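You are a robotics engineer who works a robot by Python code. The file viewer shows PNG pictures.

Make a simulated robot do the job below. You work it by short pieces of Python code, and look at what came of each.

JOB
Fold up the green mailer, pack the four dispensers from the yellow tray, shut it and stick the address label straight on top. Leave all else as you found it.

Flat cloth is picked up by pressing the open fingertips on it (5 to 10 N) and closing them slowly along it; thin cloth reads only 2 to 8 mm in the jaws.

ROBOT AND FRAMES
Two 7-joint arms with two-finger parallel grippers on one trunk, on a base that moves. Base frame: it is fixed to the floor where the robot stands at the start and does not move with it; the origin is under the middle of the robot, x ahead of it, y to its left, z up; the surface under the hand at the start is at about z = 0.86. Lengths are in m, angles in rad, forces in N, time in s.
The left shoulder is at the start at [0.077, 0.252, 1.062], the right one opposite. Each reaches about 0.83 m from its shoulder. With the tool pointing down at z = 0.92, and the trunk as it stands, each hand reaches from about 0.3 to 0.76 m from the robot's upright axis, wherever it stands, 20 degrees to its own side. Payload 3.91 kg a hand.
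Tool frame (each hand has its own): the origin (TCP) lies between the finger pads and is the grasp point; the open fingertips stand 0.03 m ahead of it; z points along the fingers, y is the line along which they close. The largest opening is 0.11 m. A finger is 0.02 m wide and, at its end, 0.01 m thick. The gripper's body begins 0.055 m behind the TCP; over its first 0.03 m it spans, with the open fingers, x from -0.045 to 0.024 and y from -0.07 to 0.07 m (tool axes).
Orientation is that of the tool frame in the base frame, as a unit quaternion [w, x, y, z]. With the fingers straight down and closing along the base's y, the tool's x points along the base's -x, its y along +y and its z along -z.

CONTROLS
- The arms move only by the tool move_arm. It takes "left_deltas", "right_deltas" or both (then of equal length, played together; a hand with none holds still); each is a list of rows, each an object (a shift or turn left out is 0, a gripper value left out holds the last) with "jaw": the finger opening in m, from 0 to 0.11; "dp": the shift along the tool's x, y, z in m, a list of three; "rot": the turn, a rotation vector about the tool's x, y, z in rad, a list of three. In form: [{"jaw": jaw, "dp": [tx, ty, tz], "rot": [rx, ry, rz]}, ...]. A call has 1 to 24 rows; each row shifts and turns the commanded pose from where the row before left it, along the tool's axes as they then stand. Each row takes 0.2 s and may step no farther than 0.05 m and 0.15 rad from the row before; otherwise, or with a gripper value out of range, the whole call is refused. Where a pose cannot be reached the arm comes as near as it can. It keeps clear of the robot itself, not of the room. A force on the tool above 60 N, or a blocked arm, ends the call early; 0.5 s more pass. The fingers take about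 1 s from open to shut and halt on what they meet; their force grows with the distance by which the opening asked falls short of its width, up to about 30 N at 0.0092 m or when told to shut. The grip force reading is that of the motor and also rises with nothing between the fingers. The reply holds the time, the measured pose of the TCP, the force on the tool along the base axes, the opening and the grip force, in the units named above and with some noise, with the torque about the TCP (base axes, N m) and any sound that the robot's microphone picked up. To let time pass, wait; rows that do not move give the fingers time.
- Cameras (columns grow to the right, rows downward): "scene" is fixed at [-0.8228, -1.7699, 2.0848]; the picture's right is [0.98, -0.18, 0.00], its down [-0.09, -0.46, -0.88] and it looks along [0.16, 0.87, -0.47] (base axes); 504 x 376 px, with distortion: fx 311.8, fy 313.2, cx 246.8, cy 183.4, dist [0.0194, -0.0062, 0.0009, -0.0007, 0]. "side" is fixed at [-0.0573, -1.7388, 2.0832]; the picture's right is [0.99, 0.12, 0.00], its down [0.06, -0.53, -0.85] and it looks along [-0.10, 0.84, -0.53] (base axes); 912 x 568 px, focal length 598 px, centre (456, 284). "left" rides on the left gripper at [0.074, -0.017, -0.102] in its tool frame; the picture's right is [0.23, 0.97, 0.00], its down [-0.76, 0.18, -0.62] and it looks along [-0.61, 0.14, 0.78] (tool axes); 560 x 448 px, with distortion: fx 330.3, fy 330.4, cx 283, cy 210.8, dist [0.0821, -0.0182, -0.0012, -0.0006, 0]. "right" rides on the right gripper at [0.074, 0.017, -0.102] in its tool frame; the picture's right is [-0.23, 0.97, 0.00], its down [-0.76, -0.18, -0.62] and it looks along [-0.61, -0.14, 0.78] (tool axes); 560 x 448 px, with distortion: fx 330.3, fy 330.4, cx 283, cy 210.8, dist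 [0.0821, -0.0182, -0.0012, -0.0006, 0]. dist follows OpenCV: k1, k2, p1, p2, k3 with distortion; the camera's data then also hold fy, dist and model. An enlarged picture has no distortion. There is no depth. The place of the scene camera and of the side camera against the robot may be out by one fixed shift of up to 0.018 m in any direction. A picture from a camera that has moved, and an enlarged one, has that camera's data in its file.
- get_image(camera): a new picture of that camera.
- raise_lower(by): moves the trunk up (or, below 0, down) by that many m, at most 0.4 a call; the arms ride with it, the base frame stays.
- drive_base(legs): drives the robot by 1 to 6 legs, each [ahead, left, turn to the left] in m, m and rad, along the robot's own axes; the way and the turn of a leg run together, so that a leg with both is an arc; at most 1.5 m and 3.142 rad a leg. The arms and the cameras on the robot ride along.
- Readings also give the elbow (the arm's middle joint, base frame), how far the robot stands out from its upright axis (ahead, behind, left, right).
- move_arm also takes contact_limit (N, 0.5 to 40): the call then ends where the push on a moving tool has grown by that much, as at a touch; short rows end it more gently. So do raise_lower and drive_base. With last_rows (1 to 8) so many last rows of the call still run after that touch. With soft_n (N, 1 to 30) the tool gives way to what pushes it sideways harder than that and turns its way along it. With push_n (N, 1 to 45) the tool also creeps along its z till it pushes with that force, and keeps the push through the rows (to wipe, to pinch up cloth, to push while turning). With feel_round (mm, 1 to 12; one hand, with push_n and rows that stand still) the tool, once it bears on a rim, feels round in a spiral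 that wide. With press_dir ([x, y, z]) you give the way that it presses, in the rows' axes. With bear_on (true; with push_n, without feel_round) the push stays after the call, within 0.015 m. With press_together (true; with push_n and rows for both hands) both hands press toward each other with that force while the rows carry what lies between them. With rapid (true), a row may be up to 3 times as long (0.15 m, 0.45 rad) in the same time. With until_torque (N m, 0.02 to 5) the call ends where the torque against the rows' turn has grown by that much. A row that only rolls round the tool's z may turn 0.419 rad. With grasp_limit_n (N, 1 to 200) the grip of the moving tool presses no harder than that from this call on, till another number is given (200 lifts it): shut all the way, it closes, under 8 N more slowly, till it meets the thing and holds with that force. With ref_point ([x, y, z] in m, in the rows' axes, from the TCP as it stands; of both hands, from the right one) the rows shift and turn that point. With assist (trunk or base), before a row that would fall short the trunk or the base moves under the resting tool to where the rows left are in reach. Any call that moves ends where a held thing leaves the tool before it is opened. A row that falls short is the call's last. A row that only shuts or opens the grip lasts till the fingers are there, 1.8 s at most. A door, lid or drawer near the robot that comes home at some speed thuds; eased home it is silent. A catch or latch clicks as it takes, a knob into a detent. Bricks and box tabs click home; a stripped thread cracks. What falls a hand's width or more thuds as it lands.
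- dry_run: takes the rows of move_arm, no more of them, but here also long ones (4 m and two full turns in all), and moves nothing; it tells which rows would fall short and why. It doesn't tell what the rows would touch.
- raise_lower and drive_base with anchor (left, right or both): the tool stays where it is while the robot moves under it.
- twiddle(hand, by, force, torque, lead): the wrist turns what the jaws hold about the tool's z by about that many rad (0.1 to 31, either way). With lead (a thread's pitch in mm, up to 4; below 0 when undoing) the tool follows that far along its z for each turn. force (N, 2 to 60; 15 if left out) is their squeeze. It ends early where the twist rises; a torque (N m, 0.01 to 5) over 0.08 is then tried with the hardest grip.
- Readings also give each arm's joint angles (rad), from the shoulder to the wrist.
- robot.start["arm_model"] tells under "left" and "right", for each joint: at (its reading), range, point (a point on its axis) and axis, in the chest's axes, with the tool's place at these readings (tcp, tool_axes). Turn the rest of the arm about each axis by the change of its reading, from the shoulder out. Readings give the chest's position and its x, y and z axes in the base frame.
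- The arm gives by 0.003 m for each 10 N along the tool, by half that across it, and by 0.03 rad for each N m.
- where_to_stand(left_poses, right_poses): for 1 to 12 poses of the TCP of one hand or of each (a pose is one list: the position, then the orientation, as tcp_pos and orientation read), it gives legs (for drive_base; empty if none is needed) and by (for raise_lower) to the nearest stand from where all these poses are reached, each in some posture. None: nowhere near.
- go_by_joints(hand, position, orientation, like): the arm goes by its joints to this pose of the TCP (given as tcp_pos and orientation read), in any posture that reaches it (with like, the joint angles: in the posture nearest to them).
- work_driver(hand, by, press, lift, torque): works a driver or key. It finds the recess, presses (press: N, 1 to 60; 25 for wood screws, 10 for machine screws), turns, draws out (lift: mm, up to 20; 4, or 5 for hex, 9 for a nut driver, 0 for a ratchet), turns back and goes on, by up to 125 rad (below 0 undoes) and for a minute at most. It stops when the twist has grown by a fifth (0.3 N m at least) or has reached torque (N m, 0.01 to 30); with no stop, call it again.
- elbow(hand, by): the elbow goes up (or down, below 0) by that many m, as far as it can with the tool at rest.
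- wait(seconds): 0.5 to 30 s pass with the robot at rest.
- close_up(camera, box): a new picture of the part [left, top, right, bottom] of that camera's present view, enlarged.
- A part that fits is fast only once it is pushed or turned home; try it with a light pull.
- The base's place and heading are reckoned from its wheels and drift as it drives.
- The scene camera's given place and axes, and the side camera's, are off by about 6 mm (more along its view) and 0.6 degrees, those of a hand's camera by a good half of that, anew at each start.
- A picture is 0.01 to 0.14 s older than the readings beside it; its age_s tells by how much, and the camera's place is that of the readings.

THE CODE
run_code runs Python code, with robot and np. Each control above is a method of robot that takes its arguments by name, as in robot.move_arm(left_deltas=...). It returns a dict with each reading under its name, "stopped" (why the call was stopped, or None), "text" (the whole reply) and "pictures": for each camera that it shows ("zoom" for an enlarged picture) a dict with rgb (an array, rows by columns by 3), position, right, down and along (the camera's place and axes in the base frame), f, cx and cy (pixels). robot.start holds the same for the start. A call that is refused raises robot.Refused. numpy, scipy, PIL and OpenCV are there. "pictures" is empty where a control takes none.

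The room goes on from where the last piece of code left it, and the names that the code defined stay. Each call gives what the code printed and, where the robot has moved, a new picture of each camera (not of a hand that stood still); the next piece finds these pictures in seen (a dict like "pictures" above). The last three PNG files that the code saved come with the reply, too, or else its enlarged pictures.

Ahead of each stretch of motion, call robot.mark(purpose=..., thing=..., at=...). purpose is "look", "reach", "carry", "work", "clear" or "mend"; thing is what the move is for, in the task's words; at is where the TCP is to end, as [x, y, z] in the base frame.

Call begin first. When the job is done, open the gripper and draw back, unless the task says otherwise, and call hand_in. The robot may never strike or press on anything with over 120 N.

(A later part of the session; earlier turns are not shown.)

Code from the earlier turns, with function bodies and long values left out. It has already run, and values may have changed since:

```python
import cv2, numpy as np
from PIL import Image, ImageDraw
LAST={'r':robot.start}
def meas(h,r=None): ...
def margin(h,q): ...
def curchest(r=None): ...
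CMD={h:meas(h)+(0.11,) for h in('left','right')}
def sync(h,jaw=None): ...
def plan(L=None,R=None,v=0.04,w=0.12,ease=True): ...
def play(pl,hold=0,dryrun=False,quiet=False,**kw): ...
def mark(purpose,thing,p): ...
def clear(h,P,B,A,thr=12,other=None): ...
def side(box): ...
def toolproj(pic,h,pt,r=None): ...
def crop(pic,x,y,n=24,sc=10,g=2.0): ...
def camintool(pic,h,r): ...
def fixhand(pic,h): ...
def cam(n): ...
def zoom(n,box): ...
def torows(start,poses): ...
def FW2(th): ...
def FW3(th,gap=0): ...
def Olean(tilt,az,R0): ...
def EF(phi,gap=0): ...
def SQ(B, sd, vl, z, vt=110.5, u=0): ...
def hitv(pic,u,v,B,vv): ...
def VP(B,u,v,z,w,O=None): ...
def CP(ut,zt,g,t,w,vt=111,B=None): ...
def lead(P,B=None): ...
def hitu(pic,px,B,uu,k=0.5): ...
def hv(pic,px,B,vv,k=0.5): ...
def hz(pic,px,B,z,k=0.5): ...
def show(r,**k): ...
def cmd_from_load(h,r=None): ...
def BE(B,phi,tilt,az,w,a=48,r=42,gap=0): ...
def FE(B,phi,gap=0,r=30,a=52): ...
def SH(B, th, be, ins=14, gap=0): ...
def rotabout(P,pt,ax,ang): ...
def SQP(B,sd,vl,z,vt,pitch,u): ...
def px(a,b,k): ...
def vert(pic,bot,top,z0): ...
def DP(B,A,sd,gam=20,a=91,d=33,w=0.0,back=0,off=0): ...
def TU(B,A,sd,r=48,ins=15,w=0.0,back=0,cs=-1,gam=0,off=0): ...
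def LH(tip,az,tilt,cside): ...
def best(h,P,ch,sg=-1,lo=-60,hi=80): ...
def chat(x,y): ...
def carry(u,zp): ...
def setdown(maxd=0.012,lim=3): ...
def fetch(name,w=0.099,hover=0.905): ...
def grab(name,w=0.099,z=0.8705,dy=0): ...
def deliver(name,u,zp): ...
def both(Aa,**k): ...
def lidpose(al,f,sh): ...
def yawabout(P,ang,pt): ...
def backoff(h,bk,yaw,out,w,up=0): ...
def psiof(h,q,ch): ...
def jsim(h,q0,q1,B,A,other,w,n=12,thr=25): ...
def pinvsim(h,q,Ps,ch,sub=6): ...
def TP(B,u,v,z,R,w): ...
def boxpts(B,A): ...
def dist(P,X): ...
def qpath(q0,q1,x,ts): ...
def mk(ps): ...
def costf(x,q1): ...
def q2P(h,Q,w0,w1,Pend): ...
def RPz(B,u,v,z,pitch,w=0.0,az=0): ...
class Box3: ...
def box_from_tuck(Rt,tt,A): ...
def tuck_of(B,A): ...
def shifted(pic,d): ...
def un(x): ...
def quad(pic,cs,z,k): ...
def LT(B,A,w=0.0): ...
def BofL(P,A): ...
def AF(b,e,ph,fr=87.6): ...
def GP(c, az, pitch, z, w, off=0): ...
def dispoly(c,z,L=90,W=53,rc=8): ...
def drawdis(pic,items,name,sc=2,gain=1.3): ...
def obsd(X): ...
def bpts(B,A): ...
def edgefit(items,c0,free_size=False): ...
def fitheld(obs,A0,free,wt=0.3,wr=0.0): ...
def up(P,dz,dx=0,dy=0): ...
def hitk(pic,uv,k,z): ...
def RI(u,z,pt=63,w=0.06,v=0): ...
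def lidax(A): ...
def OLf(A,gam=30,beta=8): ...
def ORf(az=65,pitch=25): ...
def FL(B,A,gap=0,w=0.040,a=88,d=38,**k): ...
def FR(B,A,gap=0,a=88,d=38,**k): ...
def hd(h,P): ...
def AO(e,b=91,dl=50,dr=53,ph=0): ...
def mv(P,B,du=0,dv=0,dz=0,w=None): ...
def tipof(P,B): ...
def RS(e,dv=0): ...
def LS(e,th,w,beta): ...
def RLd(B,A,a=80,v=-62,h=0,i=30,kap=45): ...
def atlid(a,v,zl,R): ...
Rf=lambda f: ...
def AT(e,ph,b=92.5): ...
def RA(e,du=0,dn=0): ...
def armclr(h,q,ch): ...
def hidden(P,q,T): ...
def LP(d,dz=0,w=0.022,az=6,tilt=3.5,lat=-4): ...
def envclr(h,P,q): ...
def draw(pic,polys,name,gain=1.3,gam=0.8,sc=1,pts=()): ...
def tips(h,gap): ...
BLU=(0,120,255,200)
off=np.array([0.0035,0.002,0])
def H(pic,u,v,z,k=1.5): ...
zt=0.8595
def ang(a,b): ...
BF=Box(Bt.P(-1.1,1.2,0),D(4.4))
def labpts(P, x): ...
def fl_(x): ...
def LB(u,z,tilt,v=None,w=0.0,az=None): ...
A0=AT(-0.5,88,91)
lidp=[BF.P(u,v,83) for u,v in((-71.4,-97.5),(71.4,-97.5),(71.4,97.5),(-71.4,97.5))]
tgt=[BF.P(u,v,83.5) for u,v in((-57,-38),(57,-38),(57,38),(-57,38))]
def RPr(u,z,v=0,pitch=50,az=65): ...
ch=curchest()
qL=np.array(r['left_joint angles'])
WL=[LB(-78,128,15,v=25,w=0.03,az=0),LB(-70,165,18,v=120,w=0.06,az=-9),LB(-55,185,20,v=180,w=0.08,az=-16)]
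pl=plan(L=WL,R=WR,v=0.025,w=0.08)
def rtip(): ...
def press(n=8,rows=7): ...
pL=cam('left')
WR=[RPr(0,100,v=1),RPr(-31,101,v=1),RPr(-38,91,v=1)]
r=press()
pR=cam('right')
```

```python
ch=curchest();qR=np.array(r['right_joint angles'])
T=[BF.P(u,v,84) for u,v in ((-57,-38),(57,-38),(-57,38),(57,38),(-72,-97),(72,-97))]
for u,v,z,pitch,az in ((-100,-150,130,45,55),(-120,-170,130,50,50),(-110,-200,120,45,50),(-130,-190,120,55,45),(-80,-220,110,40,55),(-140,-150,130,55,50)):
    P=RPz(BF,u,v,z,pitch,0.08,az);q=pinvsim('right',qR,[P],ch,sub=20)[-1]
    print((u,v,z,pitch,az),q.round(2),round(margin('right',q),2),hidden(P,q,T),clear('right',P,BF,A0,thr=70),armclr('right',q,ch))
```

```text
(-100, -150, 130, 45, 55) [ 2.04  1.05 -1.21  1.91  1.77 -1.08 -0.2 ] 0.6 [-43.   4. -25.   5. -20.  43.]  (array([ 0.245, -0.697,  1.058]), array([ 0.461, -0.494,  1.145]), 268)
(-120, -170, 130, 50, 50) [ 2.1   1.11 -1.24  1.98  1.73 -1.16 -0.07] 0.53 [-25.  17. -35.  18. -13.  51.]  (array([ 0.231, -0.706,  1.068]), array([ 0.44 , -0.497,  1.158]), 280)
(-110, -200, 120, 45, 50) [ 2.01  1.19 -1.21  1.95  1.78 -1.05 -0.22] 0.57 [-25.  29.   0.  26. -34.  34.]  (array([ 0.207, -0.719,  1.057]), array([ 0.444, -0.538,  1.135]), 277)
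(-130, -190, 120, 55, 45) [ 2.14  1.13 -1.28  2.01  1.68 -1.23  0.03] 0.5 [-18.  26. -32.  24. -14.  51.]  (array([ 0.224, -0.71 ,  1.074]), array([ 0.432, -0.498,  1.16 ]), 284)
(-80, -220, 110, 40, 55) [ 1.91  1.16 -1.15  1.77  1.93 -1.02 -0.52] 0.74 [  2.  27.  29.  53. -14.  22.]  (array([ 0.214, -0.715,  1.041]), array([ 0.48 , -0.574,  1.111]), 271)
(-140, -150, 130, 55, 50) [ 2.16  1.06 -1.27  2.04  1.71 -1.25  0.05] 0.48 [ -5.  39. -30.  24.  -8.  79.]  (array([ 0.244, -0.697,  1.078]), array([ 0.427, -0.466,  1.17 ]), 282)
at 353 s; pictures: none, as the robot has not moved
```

```python
P=CMD['right'];RE=RPz(BF,-80,-225,125,40,0.08,55)
WR=[(P[0]+np.array([0,0,0.022]),P[1],0.0),RPz(BF,-50,-70,135,46,0.03,62),RE]
mark('clear','mailer with label',RE[0])
r=play(plan(R=WR,v=0.025,w=0.08),hold=2)
pb=side([685,318,785,398]);psS=dict(pb,position=pb['position']+off)
draw(psS,[],'s.png',gain=1.15,sc=1.5)
pR=cam('right');draw(pR,[],'r.png',sc=2,gain=1.0)
pw=side([600,220,860,420]);draw(pw,[],'w.png',sc=1.3,gain=1.1)
```

```text
t 356.2 stopped: None
  left [0.5328, -0.0199, 1.0562] [-0.4, 0.1, -1.0] [-0.02, -0.01, 0.0] 0.0795 0.0 [1.768, 0.792, -0.953, 2.32, 0.532, -1.391, -0.548]
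  right [0.5574, -0.4528, 1.0014] [-0.3, 1.0, 0.2] [0.01, 0.01, 0.02] 0.08 0.1 [1.909, 1.14, -1.101, 1.745, 1.925, -1.08, -0.506]
  >> right joints allow a turn about the tool's z of: [3.491, -2.443]
  err right [ 3.   0.7 -2.4] [-0.2  0.7  0.1]
at 356 s; pictures: scene, right, side, s.png, r.png, w.png
```

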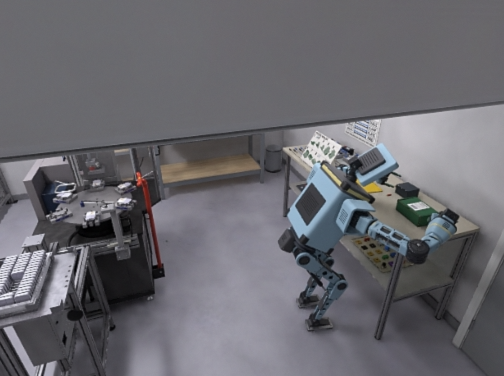

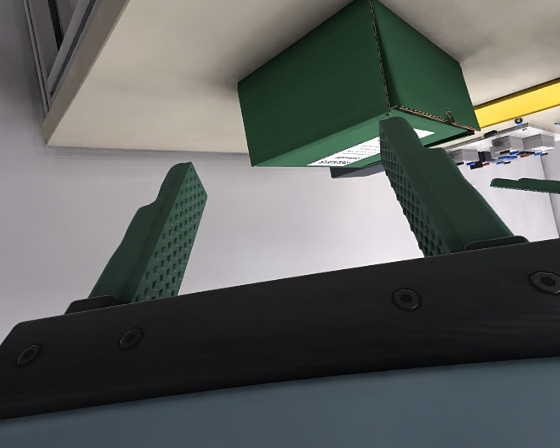

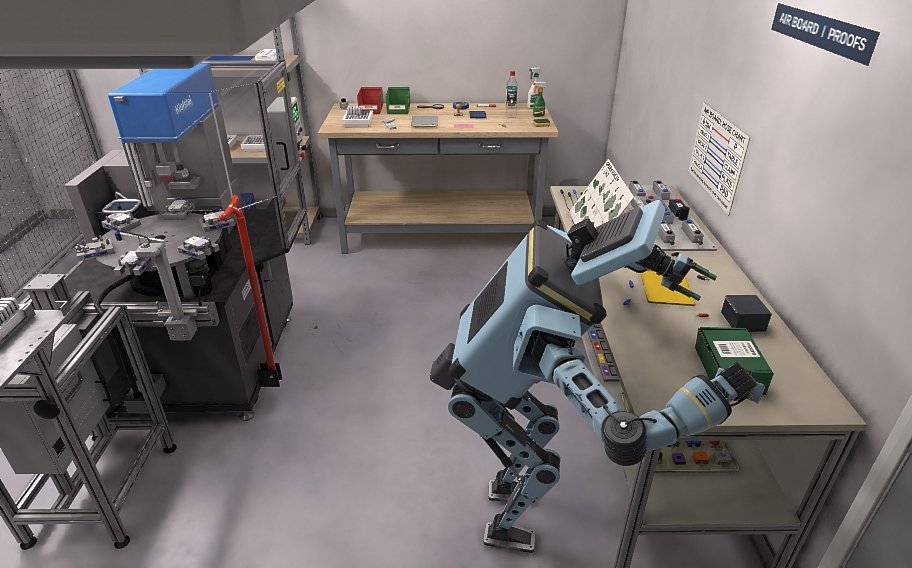

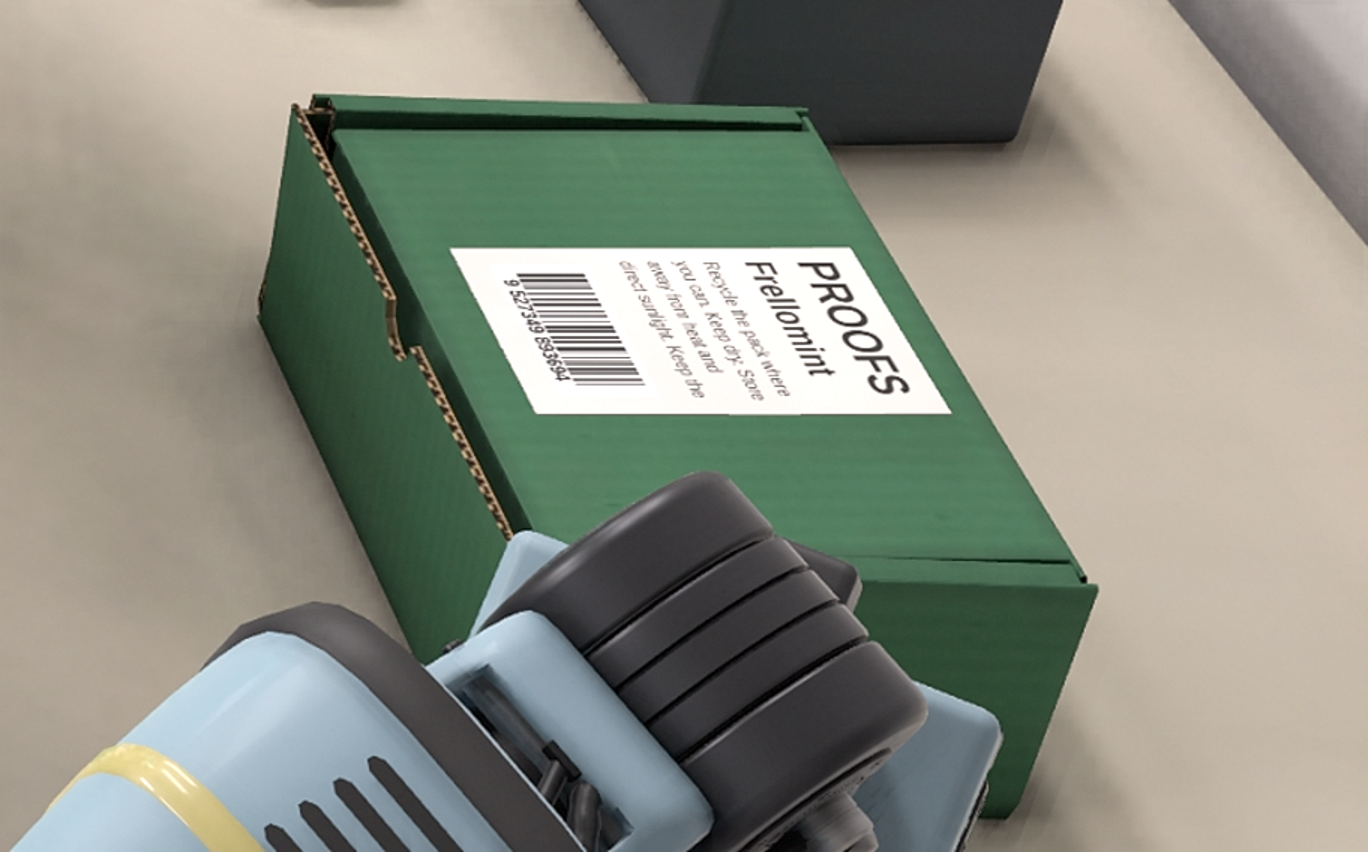

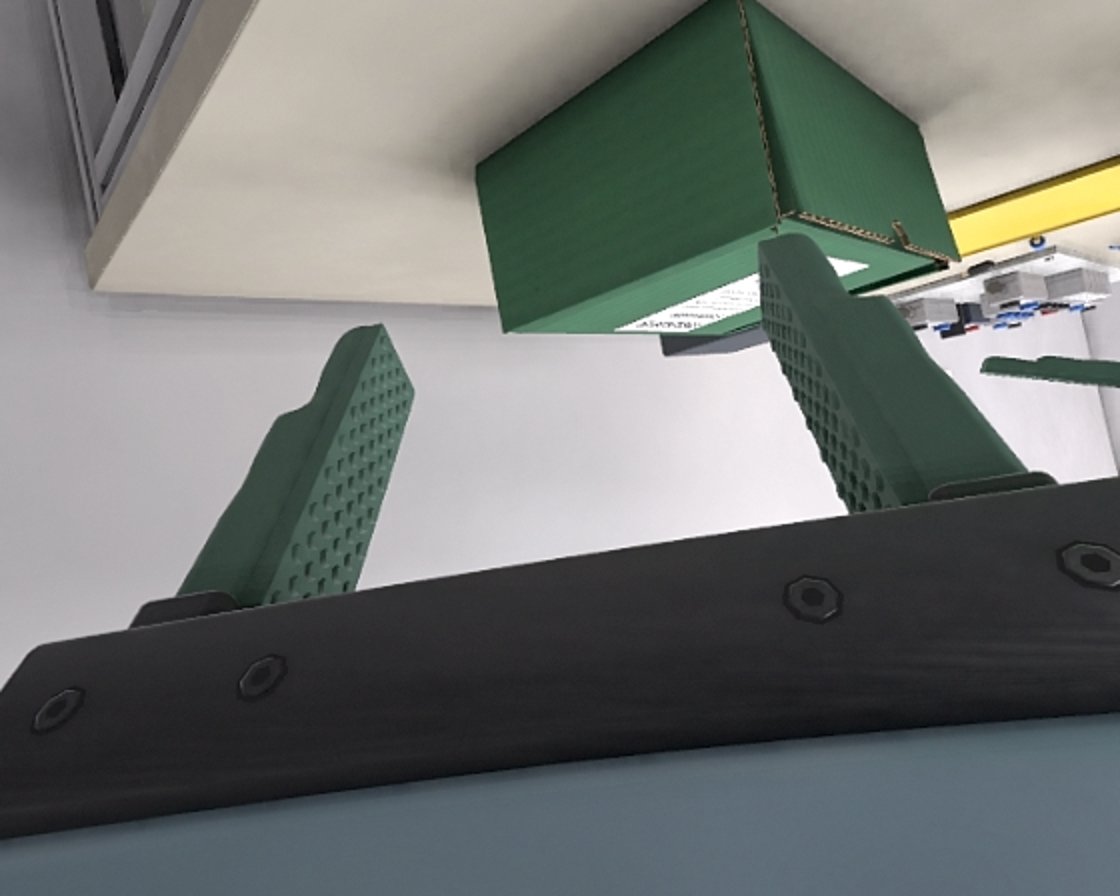

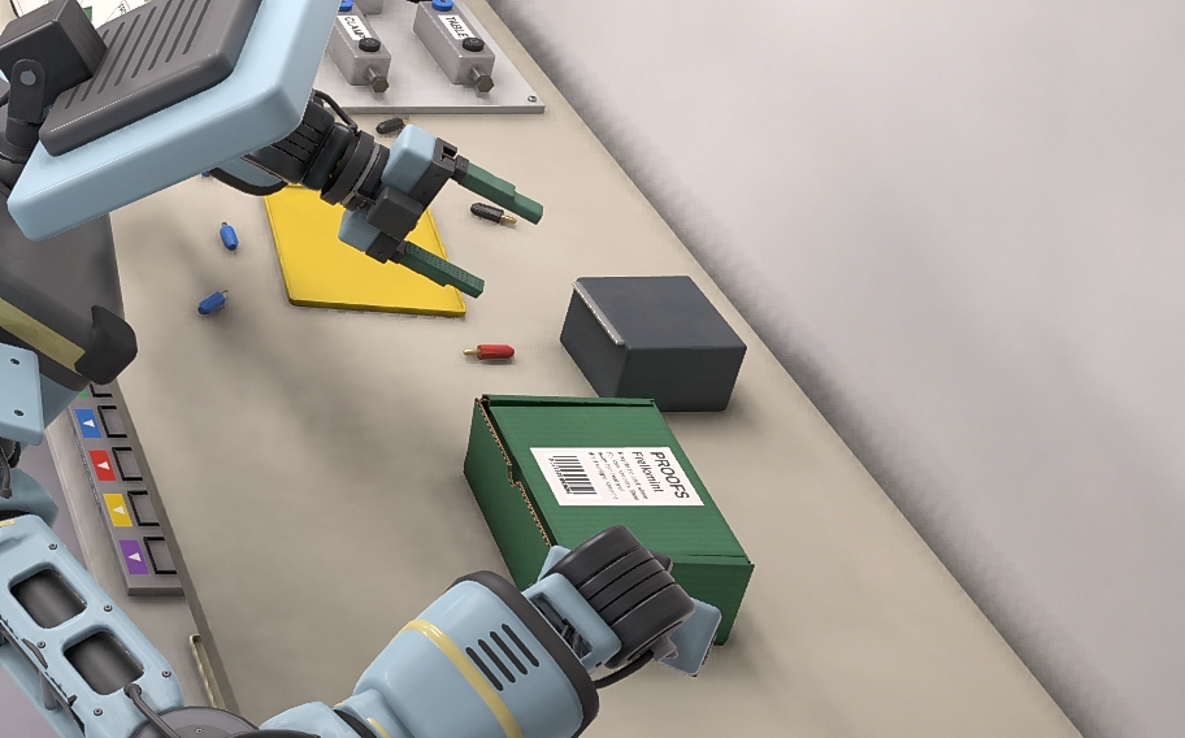

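```python
r=robot.wait(seconds=3)
pb2=side([685,318,785,398])
print('change',np.abs(pb2['rgb'].astype(float)-pb['rgb']).mean().round(2))
zf,zb=zt+0.0825,zt+0.0855
c=[H(pb,450,248,zf),H(pb,537,413,zf),H(pb,952,413,zb),H(pb,850,247,zb)]
print([BF.inv(a).round(1).tolist() for a in c],'near',round(ang(c[1],c[0])-90,1),'far',round(ang(c[2],c[3])-90,1),'lid back',round(ang(H(pb,1085,580,zb),H(pb,808,120,zb))-90,1))
a=robot.start['pictures']['side']['rgb'];b=robot.get_image(camera='side')['pictures']['side']['rgb']
cr=lambda x:np.array(Image.fromarray(x[150:480,540:880]).resize((680,660),Image.BICUBIC))
Image.fromarray(np.hstack([cr(a),cr(b)])).save('cmp.png')
draw(pb2,[],'s.png',gain=1.15)
```

```text
change 1.22
[[-56.2, 39.5, 82.5], [-55.5, -36.3, 82.5], [59.1, -34.3, 85.5], [58.4, 41.8, 85.5]] near 4.9 far 4.9 lid back 4.2
at 359 s; pictures: scene, side, cmp.png, s.png
```

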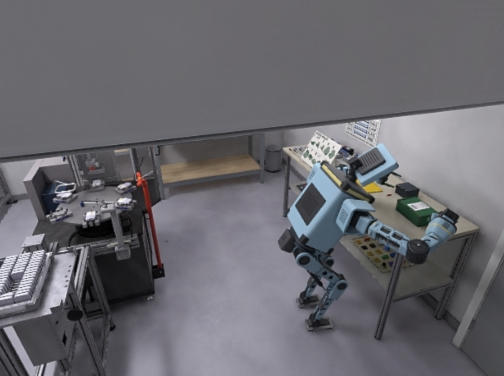

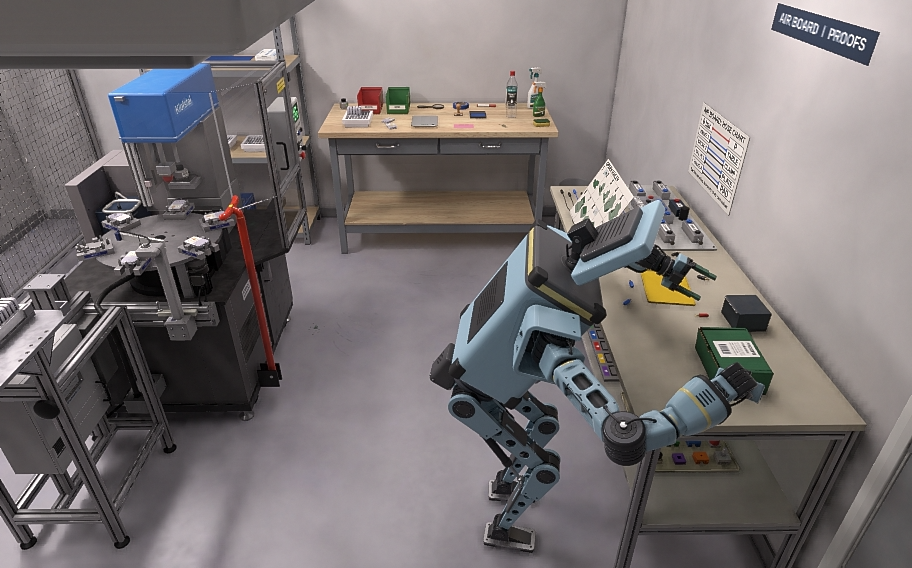

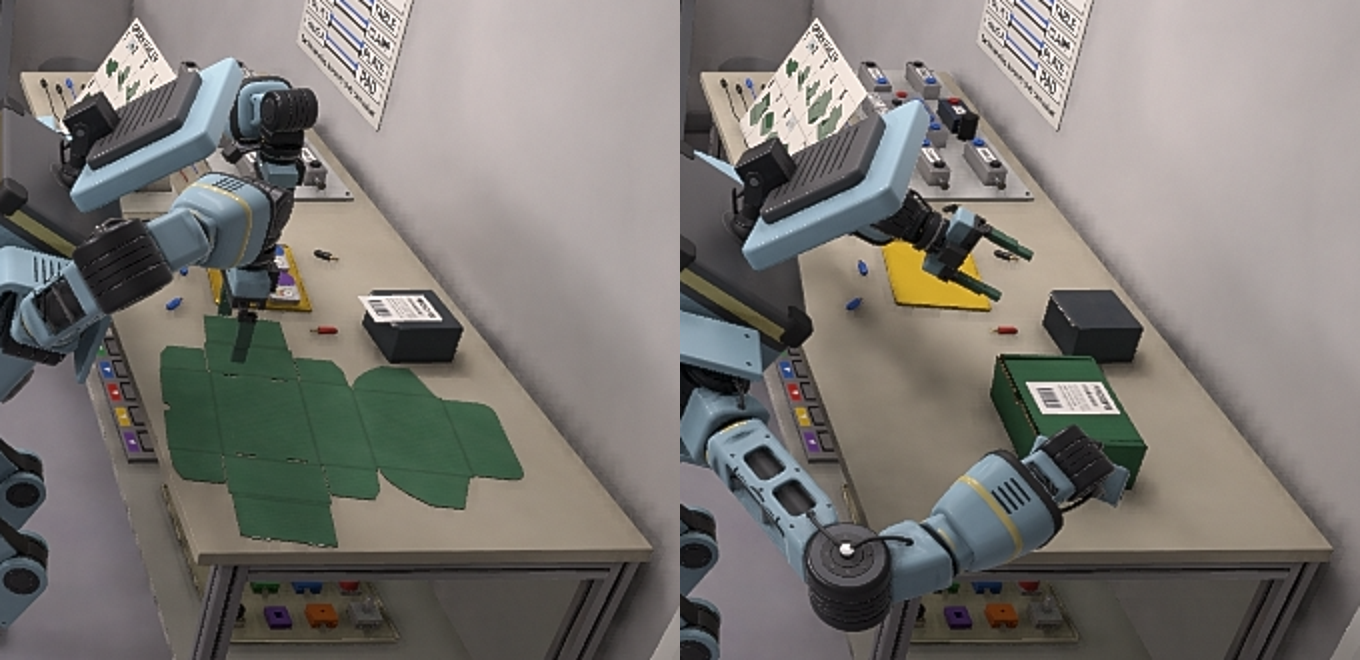

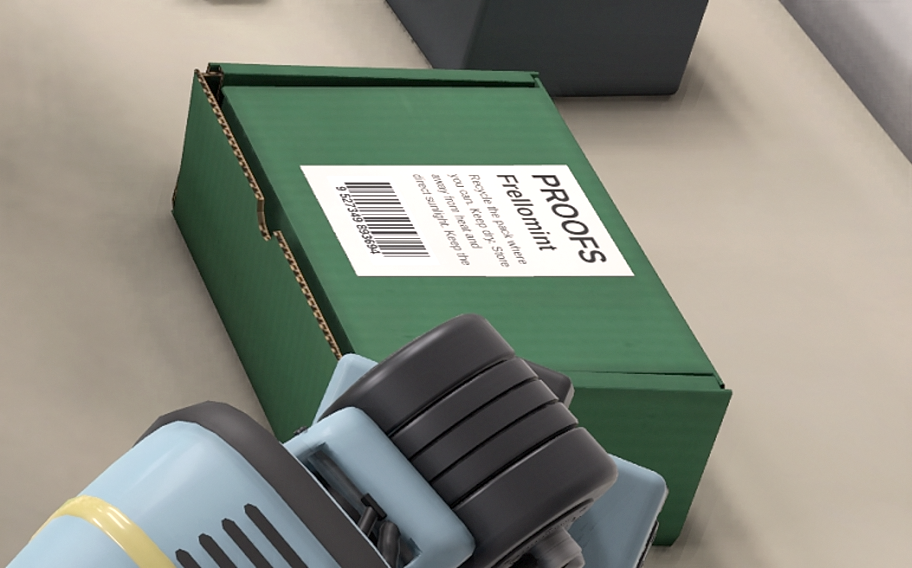

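Request:
hand_in()

```text
Handed in.
```

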